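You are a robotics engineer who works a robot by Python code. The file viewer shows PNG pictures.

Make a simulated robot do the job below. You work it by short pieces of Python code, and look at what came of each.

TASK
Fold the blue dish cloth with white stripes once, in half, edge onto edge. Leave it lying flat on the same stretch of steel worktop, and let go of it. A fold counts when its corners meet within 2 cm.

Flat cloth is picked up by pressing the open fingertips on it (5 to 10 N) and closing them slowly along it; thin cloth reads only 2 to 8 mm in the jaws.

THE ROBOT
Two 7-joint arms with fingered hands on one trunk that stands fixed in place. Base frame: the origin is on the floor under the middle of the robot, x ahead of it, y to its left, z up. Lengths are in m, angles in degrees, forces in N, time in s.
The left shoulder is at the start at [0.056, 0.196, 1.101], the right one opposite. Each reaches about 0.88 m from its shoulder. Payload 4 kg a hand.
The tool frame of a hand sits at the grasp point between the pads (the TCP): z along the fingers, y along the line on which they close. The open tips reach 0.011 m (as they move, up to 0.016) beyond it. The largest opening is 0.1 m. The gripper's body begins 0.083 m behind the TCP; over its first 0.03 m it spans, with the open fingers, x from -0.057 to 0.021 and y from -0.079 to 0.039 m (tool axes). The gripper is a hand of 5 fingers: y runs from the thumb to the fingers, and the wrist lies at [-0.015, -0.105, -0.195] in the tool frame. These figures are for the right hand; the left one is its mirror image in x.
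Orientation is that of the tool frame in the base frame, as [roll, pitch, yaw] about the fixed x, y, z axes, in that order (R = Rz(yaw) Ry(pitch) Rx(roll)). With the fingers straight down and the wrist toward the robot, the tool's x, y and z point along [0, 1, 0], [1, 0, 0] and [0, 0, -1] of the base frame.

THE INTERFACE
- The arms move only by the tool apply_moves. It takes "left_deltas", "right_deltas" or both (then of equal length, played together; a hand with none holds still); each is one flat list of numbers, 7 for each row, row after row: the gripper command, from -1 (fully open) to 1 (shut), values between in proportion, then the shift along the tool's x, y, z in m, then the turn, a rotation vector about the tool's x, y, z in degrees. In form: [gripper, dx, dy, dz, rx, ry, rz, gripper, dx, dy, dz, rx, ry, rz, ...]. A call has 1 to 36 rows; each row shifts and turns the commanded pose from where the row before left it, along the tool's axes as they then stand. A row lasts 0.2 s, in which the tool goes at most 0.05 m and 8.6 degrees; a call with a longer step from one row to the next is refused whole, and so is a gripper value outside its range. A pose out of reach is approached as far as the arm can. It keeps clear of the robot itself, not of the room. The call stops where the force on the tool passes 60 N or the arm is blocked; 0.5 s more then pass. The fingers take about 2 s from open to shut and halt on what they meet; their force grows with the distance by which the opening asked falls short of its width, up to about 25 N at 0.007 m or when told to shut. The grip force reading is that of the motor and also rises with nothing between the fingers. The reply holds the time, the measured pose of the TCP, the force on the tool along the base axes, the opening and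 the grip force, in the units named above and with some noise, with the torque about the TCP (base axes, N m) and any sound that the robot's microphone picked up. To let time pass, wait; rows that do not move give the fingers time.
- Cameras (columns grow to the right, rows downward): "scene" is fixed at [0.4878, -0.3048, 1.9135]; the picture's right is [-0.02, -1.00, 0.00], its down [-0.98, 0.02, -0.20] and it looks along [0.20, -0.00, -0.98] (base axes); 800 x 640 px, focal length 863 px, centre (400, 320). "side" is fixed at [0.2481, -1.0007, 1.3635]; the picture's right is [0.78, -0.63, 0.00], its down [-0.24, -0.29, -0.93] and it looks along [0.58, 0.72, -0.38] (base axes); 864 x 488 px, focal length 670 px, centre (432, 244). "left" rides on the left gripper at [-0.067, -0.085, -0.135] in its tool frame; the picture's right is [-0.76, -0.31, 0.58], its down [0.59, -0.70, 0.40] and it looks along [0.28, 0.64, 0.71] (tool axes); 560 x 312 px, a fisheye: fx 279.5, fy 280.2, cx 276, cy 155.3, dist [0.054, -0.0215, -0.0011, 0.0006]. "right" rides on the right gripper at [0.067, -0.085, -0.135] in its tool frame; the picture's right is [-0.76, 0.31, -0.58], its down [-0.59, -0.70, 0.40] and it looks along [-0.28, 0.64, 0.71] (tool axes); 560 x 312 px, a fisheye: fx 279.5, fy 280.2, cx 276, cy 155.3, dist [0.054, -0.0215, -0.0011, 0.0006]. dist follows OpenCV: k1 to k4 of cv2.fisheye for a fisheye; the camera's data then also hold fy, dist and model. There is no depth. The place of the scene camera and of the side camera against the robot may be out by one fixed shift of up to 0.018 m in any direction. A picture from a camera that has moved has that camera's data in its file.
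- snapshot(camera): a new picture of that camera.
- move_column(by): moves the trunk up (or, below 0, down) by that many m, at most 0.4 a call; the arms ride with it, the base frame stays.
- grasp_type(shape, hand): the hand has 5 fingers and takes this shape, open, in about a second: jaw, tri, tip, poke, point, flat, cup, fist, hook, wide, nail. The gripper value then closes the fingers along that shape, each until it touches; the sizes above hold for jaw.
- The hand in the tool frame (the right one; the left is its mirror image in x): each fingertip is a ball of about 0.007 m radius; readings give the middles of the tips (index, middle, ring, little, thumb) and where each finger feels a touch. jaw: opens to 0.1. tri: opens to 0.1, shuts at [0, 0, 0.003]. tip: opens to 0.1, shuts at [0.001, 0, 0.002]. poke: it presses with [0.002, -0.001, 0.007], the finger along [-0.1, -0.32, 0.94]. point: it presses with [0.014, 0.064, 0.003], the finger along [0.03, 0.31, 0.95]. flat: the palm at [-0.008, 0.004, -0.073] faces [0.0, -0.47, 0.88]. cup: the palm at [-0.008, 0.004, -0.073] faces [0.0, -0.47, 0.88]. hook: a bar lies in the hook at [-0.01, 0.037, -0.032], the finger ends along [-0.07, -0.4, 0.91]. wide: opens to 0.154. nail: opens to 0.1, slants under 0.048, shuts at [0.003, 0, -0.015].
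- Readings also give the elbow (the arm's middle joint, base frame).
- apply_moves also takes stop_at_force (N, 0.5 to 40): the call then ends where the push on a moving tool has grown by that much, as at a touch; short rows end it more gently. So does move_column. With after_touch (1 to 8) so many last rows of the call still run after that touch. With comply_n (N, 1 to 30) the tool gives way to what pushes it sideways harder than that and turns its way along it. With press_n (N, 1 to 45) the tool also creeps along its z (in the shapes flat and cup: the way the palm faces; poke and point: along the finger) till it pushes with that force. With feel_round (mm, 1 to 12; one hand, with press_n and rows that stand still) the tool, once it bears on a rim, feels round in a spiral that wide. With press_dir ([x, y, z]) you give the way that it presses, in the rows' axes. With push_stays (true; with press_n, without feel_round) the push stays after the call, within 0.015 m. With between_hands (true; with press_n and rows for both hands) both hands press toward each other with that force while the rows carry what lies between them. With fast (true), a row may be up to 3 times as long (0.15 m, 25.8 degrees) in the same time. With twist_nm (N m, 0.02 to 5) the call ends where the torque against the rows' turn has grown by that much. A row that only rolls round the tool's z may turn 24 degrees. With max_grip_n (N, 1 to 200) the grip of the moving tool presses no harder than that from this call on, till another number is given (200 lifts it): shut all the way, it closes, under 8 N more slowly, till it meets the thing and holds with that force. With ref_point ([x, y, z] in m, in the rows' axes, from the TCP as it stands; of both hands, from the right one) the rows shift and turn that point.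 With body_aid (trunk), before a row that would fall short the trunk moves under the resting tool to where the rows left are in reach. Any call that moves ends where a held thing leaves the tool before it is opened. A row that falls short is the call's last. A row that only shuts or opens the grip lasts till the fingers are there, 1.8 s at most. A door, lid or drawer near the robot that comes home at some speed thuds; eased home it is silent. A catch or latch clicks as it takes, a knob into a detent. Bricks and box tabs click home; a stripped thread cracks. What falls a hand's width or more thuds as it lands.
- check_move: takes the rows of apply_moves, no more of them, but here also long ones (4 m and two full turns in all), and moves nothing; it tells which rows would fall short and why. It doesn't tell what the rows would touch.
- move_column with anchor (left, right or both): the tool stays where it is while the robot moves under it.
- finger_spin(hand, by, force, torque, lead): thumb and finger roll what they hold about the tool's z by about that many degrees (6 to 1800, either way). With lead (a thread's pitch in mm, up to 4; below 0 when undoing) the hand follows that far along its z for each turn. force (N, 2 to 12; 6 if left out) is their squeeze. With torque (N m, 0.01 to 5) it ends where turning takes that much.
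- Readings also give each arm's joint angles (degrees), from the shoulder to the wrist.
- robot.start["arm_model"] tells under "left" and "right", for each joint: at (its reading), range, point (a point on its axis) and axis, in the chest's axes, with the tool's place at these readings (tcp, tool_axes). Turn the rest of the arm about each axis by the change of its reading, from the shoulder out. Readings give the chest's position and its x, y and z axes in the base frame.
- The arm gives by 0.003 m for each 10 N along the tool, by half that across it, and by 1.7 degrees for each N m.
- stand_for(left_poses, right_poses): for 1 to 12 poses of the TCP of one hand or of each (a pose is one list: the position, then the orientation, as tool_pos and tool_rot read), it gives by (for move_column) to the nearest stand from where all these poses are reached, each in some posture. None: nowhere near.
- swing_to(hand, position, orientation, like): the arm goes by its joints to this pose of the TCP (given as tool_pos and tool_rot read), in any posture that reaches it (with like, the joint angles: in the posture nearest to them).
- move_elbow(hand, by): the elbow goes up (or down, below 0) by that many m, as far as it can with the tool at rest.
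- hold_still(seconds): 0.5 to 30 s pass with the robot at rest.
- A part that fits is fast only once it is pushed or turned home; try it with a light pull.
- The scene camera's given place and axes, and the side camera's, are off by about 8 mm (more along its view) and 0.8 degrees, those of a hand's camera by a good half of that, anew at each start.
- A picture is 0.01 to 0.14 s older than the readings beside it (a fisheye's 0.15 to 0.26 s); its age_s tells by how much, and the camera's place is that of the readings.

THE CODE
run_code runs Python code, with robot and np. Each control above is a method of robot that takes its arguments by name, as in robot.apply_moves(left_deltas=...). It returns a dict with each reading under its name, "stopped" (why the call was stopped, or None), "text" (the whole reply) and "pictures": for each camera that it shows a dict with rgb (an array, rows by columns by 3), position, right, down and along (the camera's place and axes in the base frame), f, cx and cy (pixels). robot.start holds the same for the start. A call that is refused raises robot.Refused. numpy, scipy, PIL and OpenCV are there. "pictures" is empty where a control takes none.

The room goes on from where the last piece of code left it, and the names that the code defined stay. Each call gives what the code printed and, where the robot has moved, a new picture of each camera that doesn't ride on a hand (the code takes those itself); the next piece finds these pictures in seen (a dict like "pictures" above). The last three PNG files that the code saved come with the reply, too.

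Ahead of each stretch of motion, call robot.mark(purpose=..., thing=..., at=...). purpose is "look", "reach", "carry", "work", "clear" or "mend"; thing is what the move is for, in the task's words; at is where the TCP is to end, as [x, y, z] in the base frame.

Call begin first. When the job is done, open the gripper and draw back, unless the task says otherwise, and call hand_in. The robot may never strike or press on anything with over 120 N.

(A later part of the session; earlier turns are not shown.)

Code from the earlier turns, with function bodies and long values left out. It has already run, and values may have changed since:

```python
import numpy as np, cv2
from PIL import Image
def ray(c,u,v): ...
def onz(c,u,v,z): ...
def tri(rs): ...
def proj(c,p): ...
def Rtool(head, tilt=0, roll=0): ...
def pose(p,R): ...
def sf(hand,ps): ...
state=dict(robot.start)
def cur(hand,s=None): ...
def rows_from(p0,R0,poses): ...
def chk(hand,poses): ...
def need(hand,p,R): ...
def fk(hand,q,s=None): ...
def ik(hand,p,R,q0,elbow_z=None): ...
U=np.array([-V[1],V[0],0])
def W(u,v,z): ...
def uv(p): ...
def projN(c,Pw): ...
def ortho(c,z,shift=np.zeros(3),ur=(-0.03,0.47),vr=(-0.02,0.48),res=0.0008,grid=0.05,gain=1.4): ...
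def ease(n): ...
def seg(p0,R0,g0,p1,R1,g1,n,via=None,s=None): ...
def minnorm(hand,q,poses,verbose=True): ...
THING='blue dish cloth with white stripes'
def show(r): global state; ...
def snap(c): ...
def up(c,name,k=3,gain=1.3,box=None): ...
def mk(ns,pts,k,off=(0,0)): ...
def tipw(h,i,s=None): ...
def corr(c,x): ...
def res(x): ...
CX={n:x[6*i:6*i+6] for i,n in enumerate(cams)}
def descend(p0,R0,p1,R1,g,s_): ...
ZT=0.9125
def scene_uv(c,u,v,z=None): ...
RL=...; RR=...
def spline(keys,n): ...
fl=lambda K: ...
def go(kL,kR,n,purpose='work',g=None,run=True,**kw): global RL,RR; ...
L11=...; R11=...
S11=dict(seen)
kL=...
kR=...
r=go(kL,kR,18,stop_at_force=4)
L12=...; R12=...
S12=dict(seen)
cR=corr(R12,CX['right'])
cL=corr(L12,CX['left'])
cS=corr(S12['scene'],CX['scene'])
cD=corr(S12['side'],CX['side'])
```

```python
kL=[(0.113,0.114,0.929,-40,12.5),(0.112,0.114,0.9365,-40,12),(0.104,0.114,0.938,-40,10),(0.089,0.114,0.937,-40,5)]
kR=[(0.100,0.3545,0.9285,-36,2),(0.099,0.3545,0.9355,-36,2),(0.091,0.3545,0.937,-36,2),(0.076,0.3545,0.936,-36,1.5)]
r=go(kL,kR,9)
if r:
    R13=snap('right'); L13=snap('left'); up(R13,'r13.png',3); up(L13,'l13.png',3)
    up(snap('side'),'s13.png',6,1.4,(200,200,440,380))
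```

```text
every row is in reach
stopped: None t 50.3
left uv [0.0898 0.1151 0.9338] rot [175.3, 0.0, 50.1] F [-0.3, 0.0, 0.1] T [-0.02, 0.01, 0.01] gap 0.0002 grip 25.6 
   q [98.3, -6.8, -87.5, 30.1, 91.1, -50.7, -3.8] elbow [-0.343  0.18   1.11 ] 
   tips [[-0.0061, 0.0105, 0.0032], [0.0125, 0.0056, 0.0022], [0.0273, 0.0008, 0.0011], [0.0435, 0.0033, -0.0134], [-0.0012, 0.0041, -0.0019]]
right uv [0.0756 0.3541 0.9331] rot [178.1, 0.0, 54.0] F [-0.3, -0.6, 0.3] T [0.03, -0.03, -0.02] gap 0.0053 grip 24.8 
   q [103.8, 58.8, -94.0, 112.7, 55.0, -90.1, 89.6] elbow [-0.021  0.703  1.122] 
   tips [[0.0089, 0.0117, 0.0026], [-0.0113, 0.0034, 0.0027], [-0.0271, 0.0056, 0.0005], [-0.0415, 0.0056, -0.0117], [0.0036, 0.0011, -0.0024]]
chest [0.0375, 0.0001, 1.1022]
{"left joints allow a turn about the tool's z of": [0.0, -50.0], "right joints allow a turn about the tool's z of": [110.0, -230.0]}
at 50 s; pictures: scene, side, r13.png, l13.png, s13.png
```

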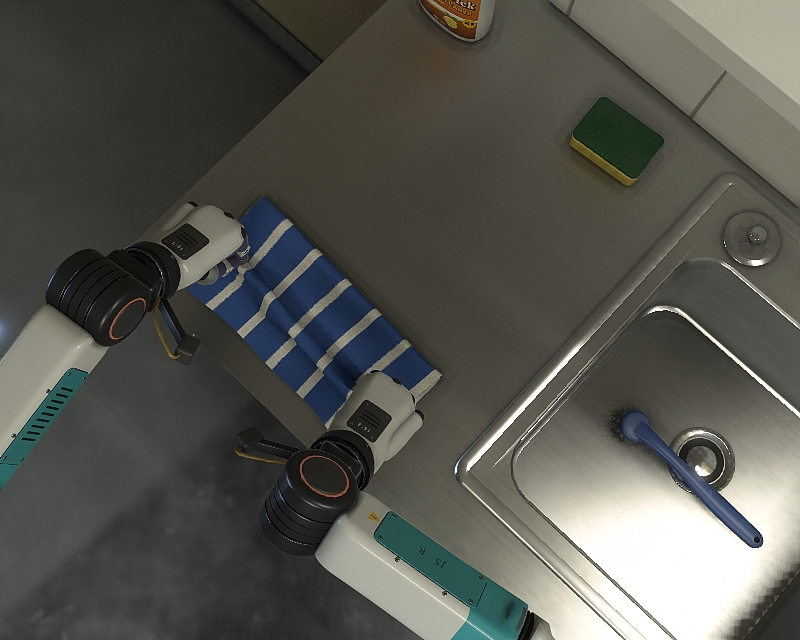

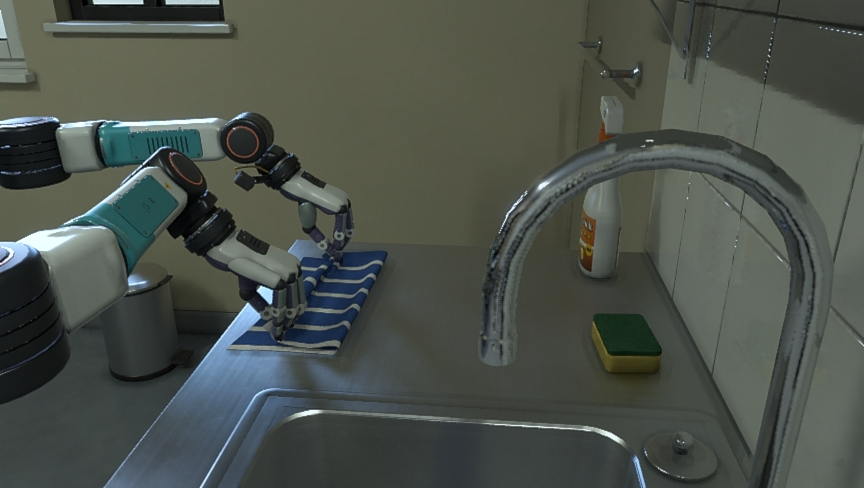

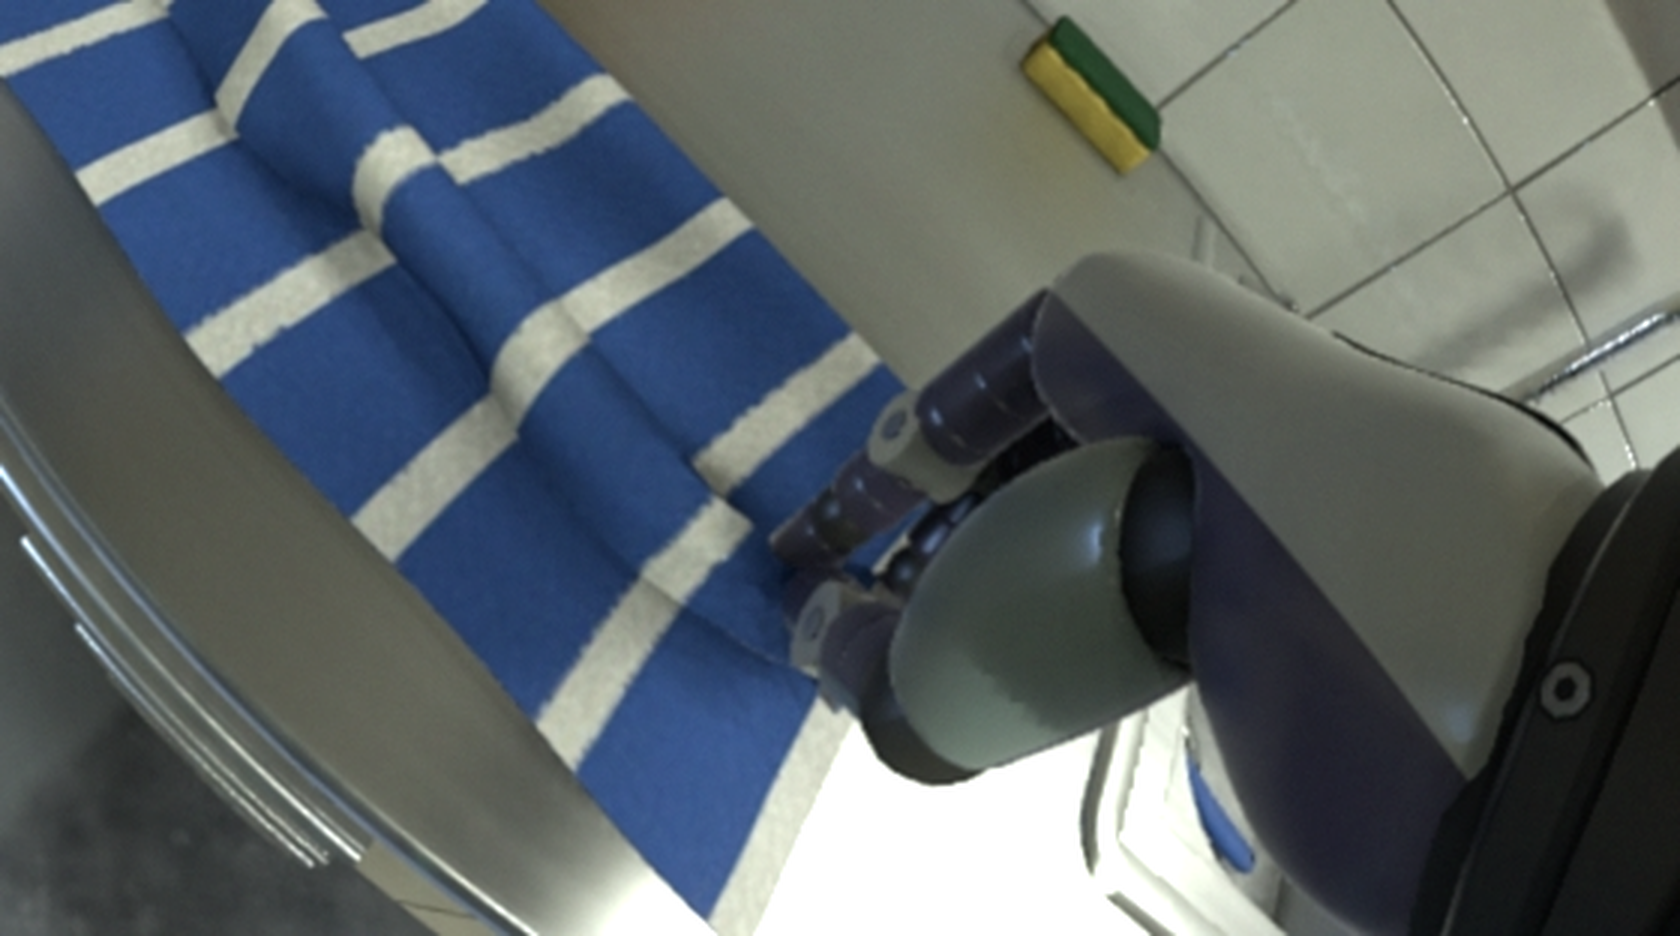

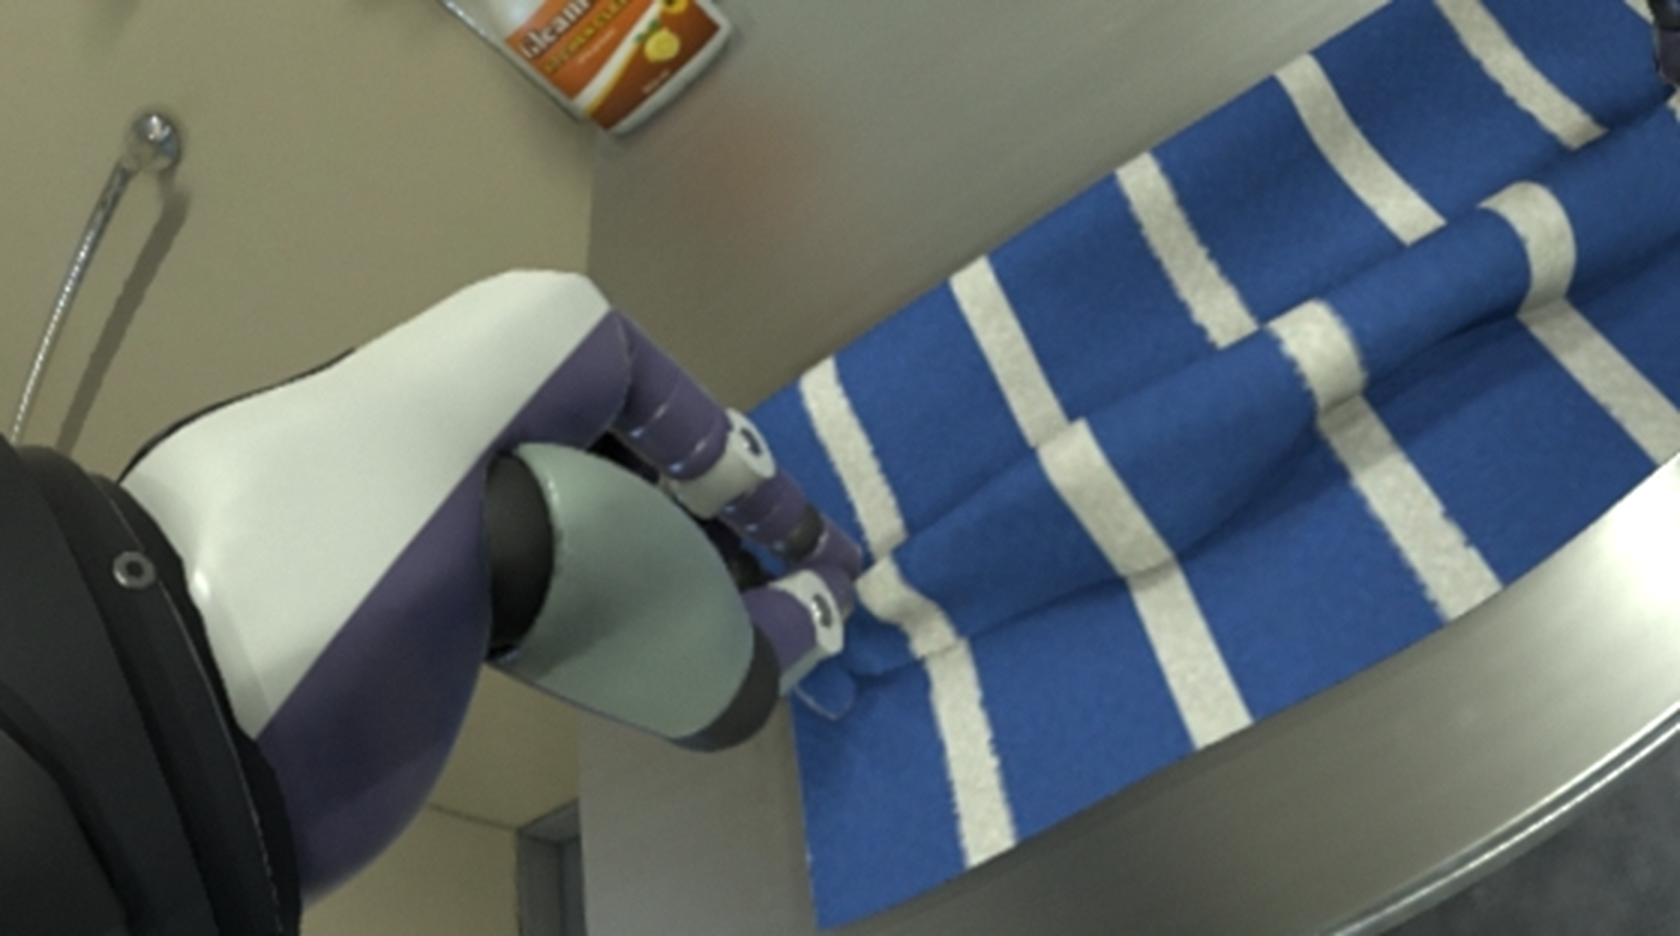

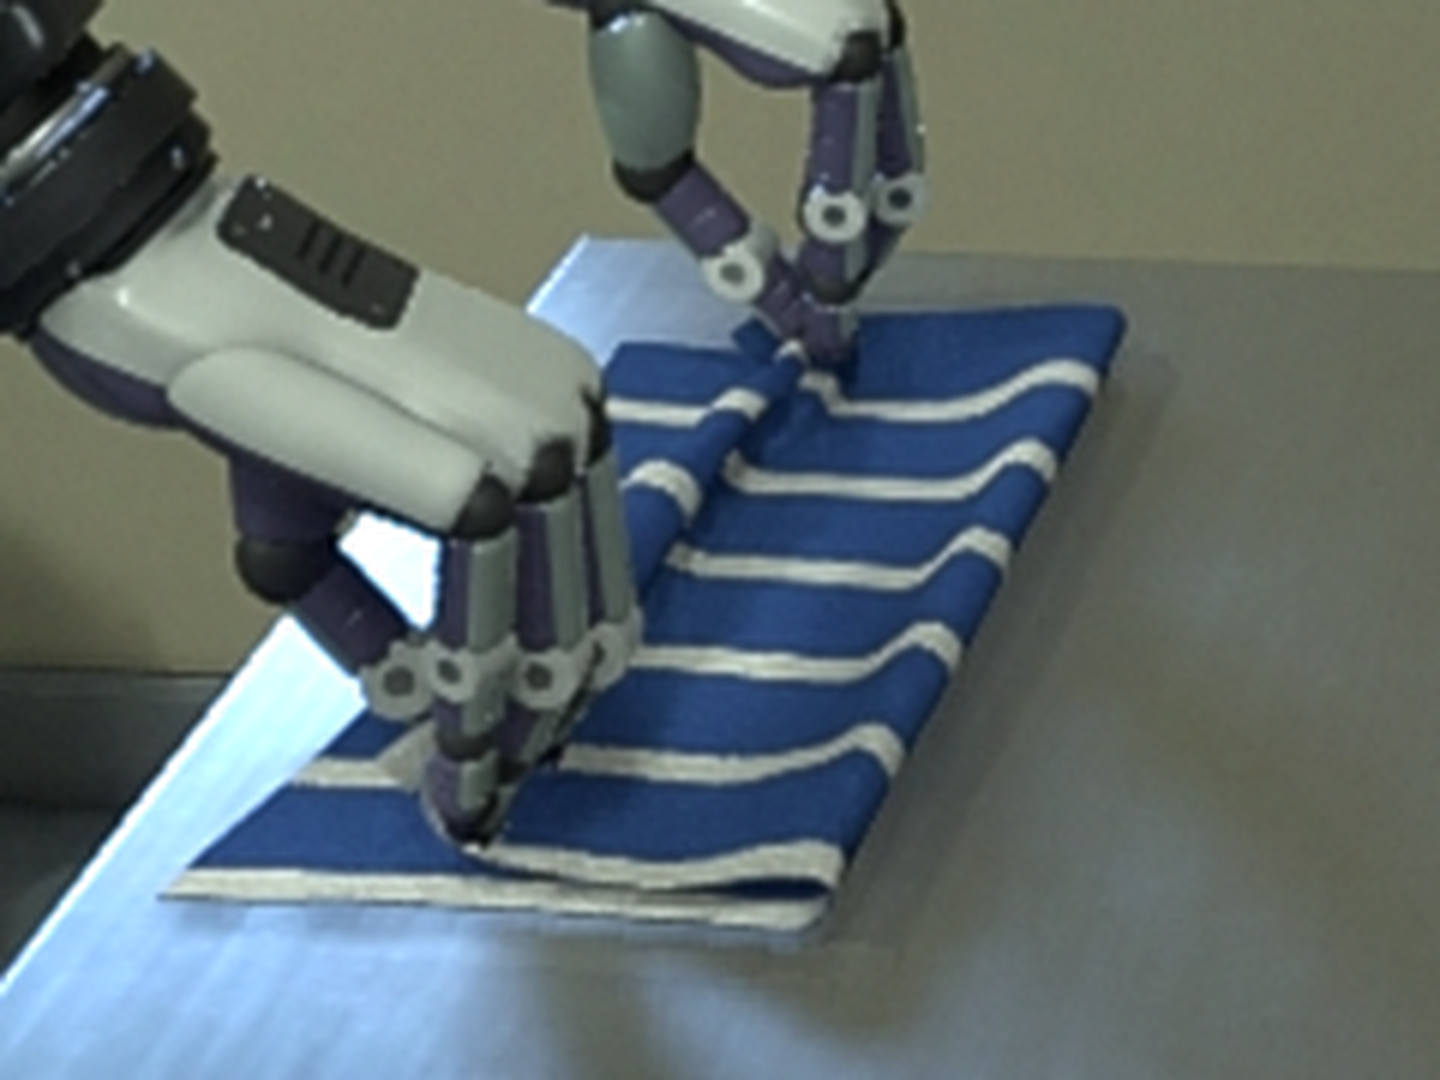

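```python
S13=dict(seen)
cR=corr(R13,CX['right']); cL=corr(L13,CX['left']); cS=corr(S13['scene'],CX['scene']); cD=corr(S13['side'],CX['side'])
print('fold side',uv(onz(cD,200+1127/6,200+322/6,0.925)).round(4),uv(onz(cD,200+846/6,200+868/6,0.921)).round(4))
print('B',uv(onz(cL,819/3,930/3,ZT)).round(4),'C',uv(onz(cD,200+160/6,200+897/6,ZT)).round(4))
pL0=W(0.089,0.114,0.937); pR0=W(0.076,0.3545,0.936)
RL0,RR0=RL,RR; RL1=Rtool(-40,1); RR1=Rtool(-36,0.8)
pL1=pL0+[0,0,-0.007]-0.001*U; pR1=pR0+[0,0,-0.006]
pathL=seg(pL0,RL0,1,pL1,RL1,1,4); pathR=seg(pR0,RR0,1,pR1,RR1,1,4)
pathL+=[pathL[-1]]*3; pathR+=[pathR[-1]]*3
for op in [0.004,0.008,0.012,0.016,0.020]:
    g=1-op/0.05
    pathL.append((g,pL1-RL1[:,1]*op/2,RL1)); pathR.append((g,pR1-RR1[:,1]*op/2,RR1))
pathL+=[pathL[-1]]*2; pathR+=[pathR[-1]]*2
dl=rows_from(pL0,RL0,pathL); dr=rows_from(pR0,RR0,pathR)
dl=[0.0 if abs(x)<1e-9 else x for x in dl]; dr=[0.0 if abs(x)<1e-9 else x for x in dr]
_=minnorm('left',state['left_joint angles'],pathL[3::5])
t=robot.check_move(left_deltas=dl,right_deltas=dr)['text']; print(t)
if 'every row is in reach' in t:
    robot.mark(purpose='work',thing=THING,at=[float(x) for x in pathL[-1][1]])
    r=robot.apply_moves(left_deltas=dl,right_deltas=dr,press_n=4); show(r); RL,RR=RL1,RR1
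    for h in ['left','right']: print(h,[uv(tipw(h,i)).round(4) for i in range(5)])
    R14=snap('right'); L14=snap('left'); up(R14,'r14.png',3); up(L14,'l14.png',3)
    up(snap('side'),'s14.png',6,1.4,(200,200,440,380))
```

```text
fold side [0.1762 0.0861 0.925 ] [0.1616 0.3745 0.921 ]
B [0.0312 0.0839 0.9125] C [0.0164 0.3857 0.9125]
[0.088 0.114 0.93 ] [ 98. -15. -85.  13.  95. -55. -15.] elbow [-0.318  0.228  1.111] err 0.0023
[0.084 0.114 0.93 ] [ 98. -12. -86.  20.  93. -55. -10.] elbow [-0.327  0.208  1.11 ] err 0.0
[0.078 0.115 0.93 ] [ 99.  -8. -88.  28.  92. -54.  -5.] elbow [-0.34   0.186  1.11 ] err 0.0
every row is in reach
left fingertips at the last pose, as now bent (base frame): [[0.746, -0.134, 0.925], [0.753, -0.117, 0.925], [0.759, -0.102, 0.927], [0.771, -0.091, 0.941], [0.743, -0.126, 0.93]]
right fingertips at the last pose, as now bent (base frame): [[0.577, -0.285, 0.925], [0.559, -0.296, 0.926], [0.55, -0.31, 0.927], [0.542, -0.322, 0.94], [0.565, -0.283, 0.93]]
stopped: None t 51.6
left uv [0.0871 0.1153 0.922 ] rot [178.7, 0.1, 50.2] F [0.5, -0.1, 2.8] T [-0.01, -0.01, -0.02] gap 0.0002 grip 25.2 
   q [97.8, -14.0, -85.2, 15.7, 93.6, -54.4, -12.4] elbow [-0.32   0.223  1.104] 
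   tips [[-0.0061, 0.0105, 0.0032], [0.0125, 0.0056, 0.0022], [0.0273, 0.0008, 0.0011], [0.0435, 0.0033, -0.0134], [-0.0012, 0.0041, -0.0019]]
right uv [0.0757 0.3549 0.9228] rot [179.2, 0.3, 54.0] F [0.3, 0.4, 2.0] T [0.0, -0.04, 0.0] gap 0.0053 grip 25.0 
   q [102.5, 58.7, -94.1, 112.0, 55.1, -89.3, 89.6] elbow [-0.018  0.702  1.119] 
   tips [[0.0089, 0.0117, 0.0026], [-0.0113, 0.0034, 0.0027], [-0.0271, 0.0056, 0.0005], [-0.0415, 0.0056, -0.0117], [0.0036, 0.0011, -0.0024]]
chest [0.0373, 0.0003, 1.1023]
{'left hand out of reach, approached as far as the arm can': 'row 4 (row 4: the arm is stretched; short by 0.001 m and 0.0 degrees)', "left joints allow a turn about the tool's z of": [0.0, -40.0], "right joints allow a turn about the tool's z of": [110.0, -230.0]}
left [array([0.0981, 0.1205, 0.919 ]), array([0.0916, 0.1024, 0.9199]), array([0.0856, 0.088 , 0.9209]), array([0.0864, 0.0717, 0.9354]), array([0.0912, 0.1162, 0.924 ])]
right [array([0.086 , 0.3444, 0.9203]), array([0.0808, 0.3656, 0.9202]), array([0.0853, 0.3809, 0.9225]), array([0.0873, 0.3951, 0.9348]), array([0.0762, 0.3512, 0.9252])]
at 52 s; pictures: scene, side, r14.png, l14.png, s14.png
```

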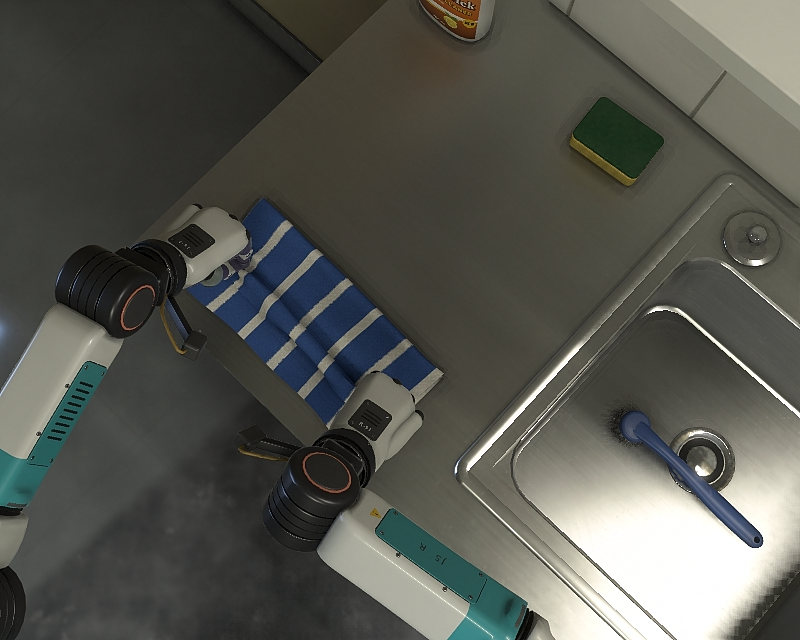

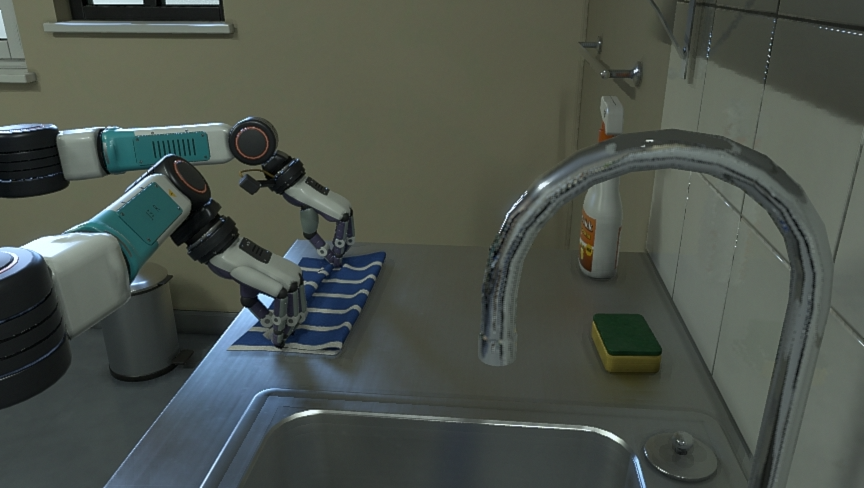

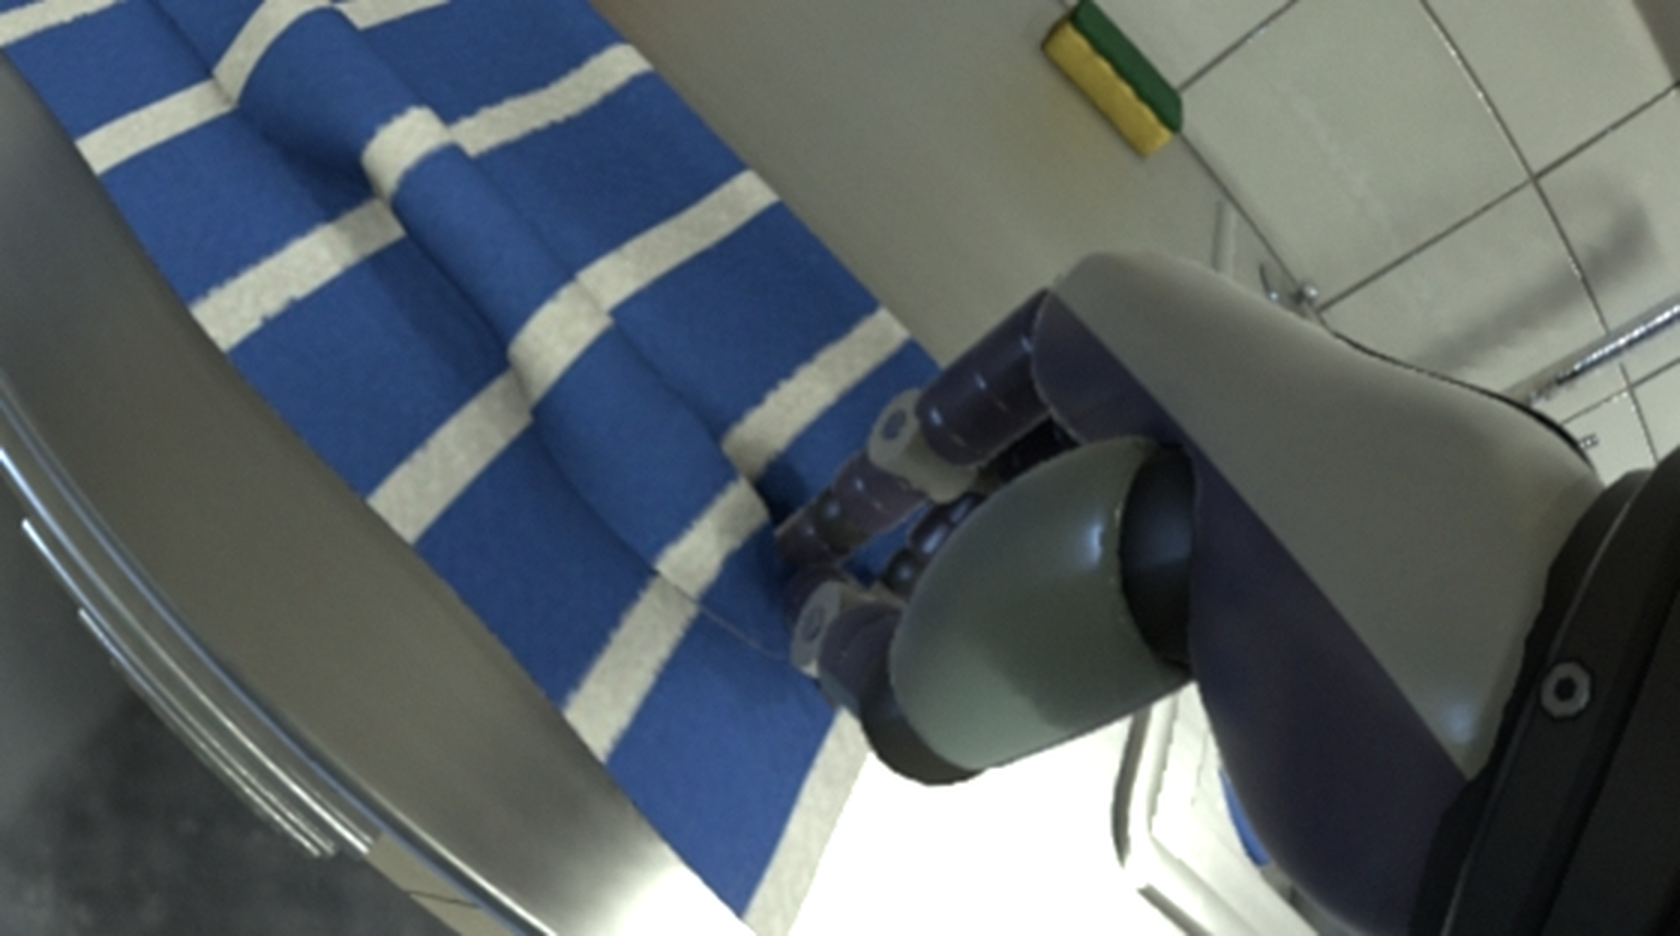

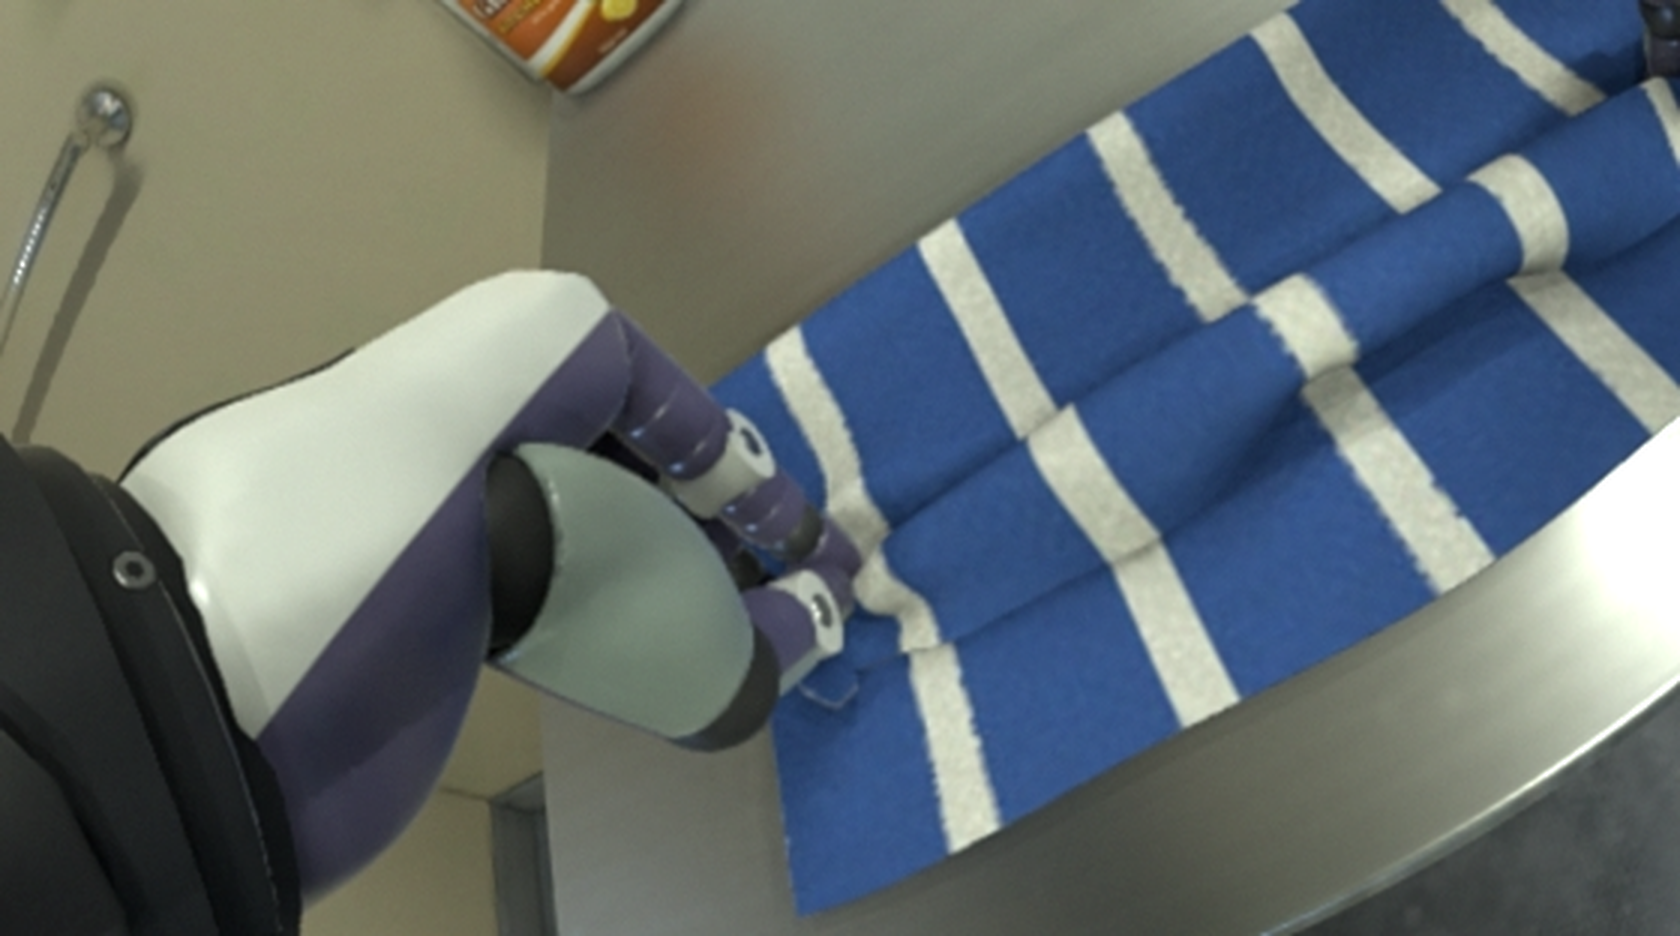

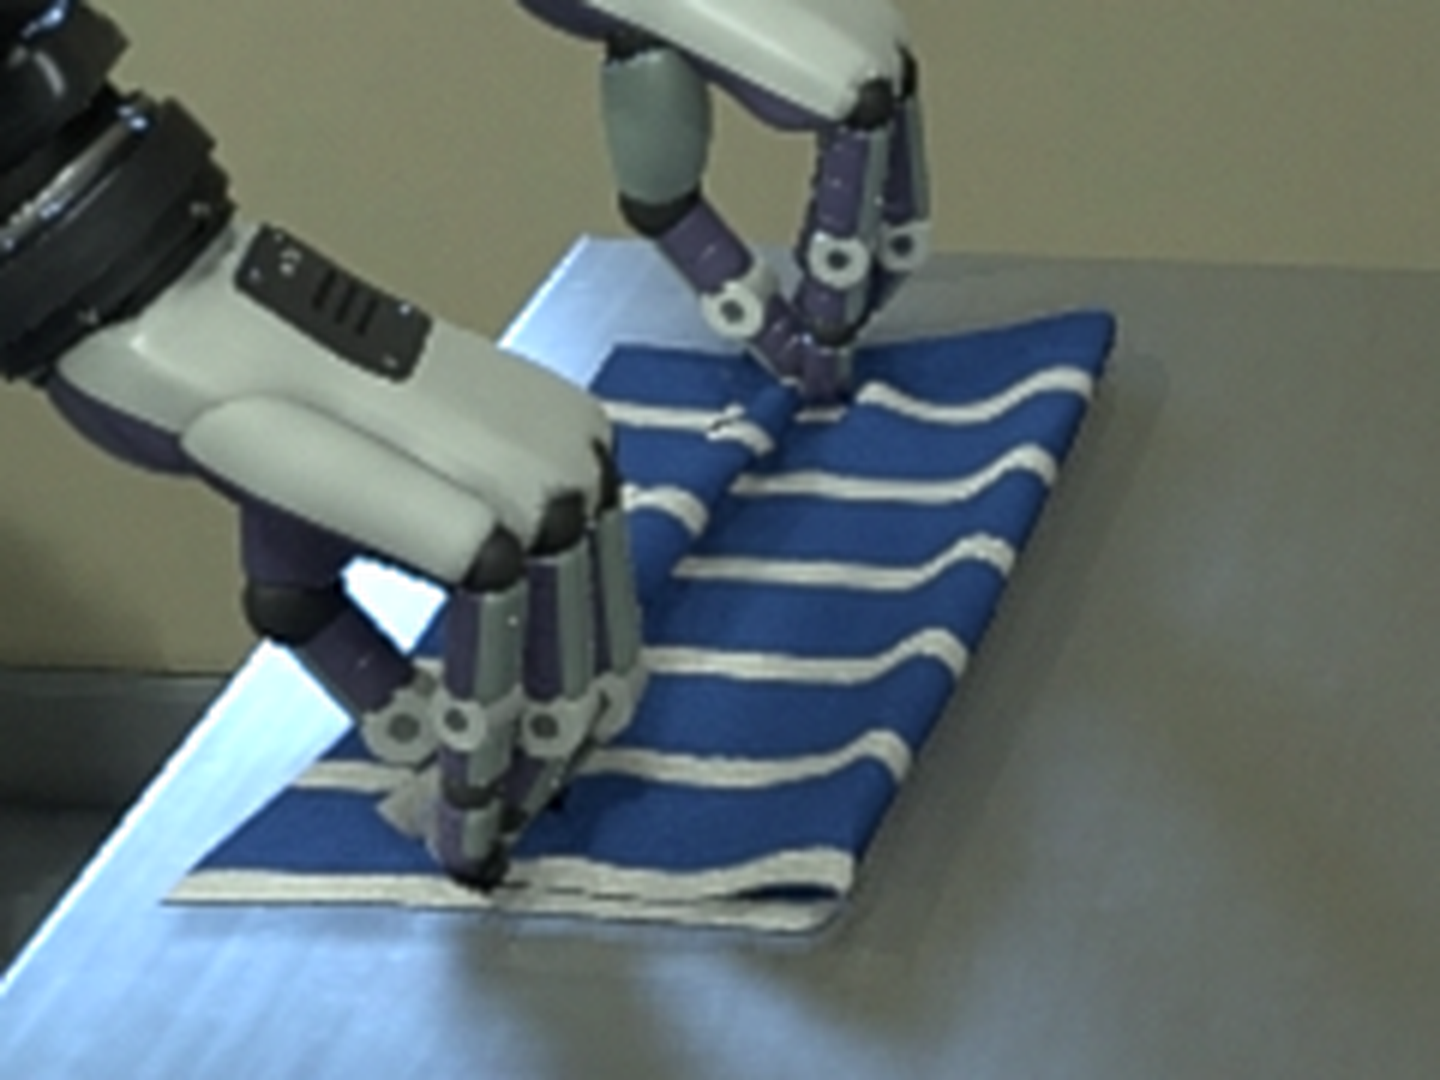

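```python
def open_rows(ops,op0,back=0.5,tail=2):
    d=[];prev=op0
    for op in ops:
        d+=[float(1-op/0.05),0.0,float(-(op-prev)*back),0.0,0.0,0.0,0.0]; prev=op
    for i in range(tail): d+=[float(1-prev/0.05),0,0,0,0,0,0]
    return d
d=open_rows([0.006,0.010,0.014,0.018,0.022],0.0)
t=robot.check_move(left_deltas=d,right_deltas=d)['text']; print(t)
if 'every row is in reach' in t:
    robot.mark(purpose='work',thing=THING,at=[float(x) for x in cur('left')[0]-RL[:,1]*0.011])
    r=robot.apply_moves(left_deltas=d,right_deltas=d,press_n=4); show(r)
    for h in ['left','right']: print(h,[uv(tipw(h,i)).round(4) for i in range(5)])
    R15=snap('right'); L15=snap('left'); up(R15,'r15.png',3); up(L15,'l15.png',3)
    up(snap('side'),'s15.png',6,1.4,(200,200,440,380))
```

```text
every row is in reach
left fingertips at the last pose, as now bent (base frame): [[0.745, -0.134, 0.92], [0.752, -0.117, 0.92], [0.758, -0.102, 0.922], [0.77, -0.091, 0.936], [0.742, -0.125, 0.925]]
right fingertips at the last pose, as now bent (base frame): [[0.577, -0.284, 0.918], [0.559, -0.296, 0.919], [0.55, -0.309, 0.92], [0.542, -0.322, 0.933], [0.564, -0.282, 0.923]]
stopped: None t 53.5
left uv [0.0769 0.1164 0.9202] rot [178.9, 0.1, 50.2] F [0.1, -0.5, -0.4] T [-0.03, -0.03, -0.04] gap 0.0223 grip 10.4 
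   q [97.9, -6.3, -87.8, 31.3, 90.4, -53.7, -2.7] elbow [-0.343  0.18   1.107] 
   tips [[-0.0048, 0.0073, 0.0024], [0.011, 0.0139, 0.002], [0.0285, 0.0126, -0.0001], [0.043, 0.0139, -0.0117], [-0.0011, -0.0099, -0.0011]]
right uv [0.064  0.356  0.9218] rot [179.3, 0.3, 53.9] F [0.0, -0.1, 1.1] T [-0.02, 0.0, -0.01] gap 0.0199 grip 15.9 
   q [102.4, 58.9, -93.8, 114.1, 55.1, -90.6, 91.0] elbow [-0.018  0.703  1.116] 
   tips [[0.0048, 0.0079, 0.0015], [-0.0104, 0.0176, 0.0018], [-0.028, 0.0132, 0.0007], [-0.0425, 0.0164, -0.0118], [0.0013, -0.0065, -0.0024]]
chest [0.0377, 0.0003, 1.1021]
{'left_mean force': [-0.2, -0.25, 3.08], 'right_mean force': [0.55, -0.01, 3.68], "left joints allow a turn about the tool's z of": [10.0, -50.0], "right joints allow a turn about the tool's z of": [100.0, -230.0]}
left [array([0.0846, 0.1205, 0.9179]), array([0.0898, 0.1042, 0.9184]), array([0.087 , 0.0869, 0.9205]), array([0.0869, 0.0724, 0.9321]), array([0.0671, 0.1183, 0.9211])]
right [array([0.0711, 0.3501, 0.9204]), array([0.0829, 0.3637, 0.9203]), array([0.0812, 0.3817, 0.9214]), array([0.0863, 0.3956, 0.934 ]), array([0.0573, 0.3557, 0.9241])]
at 55 s; pictures: scene, side, r15.png, l15.png, s15.png
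```

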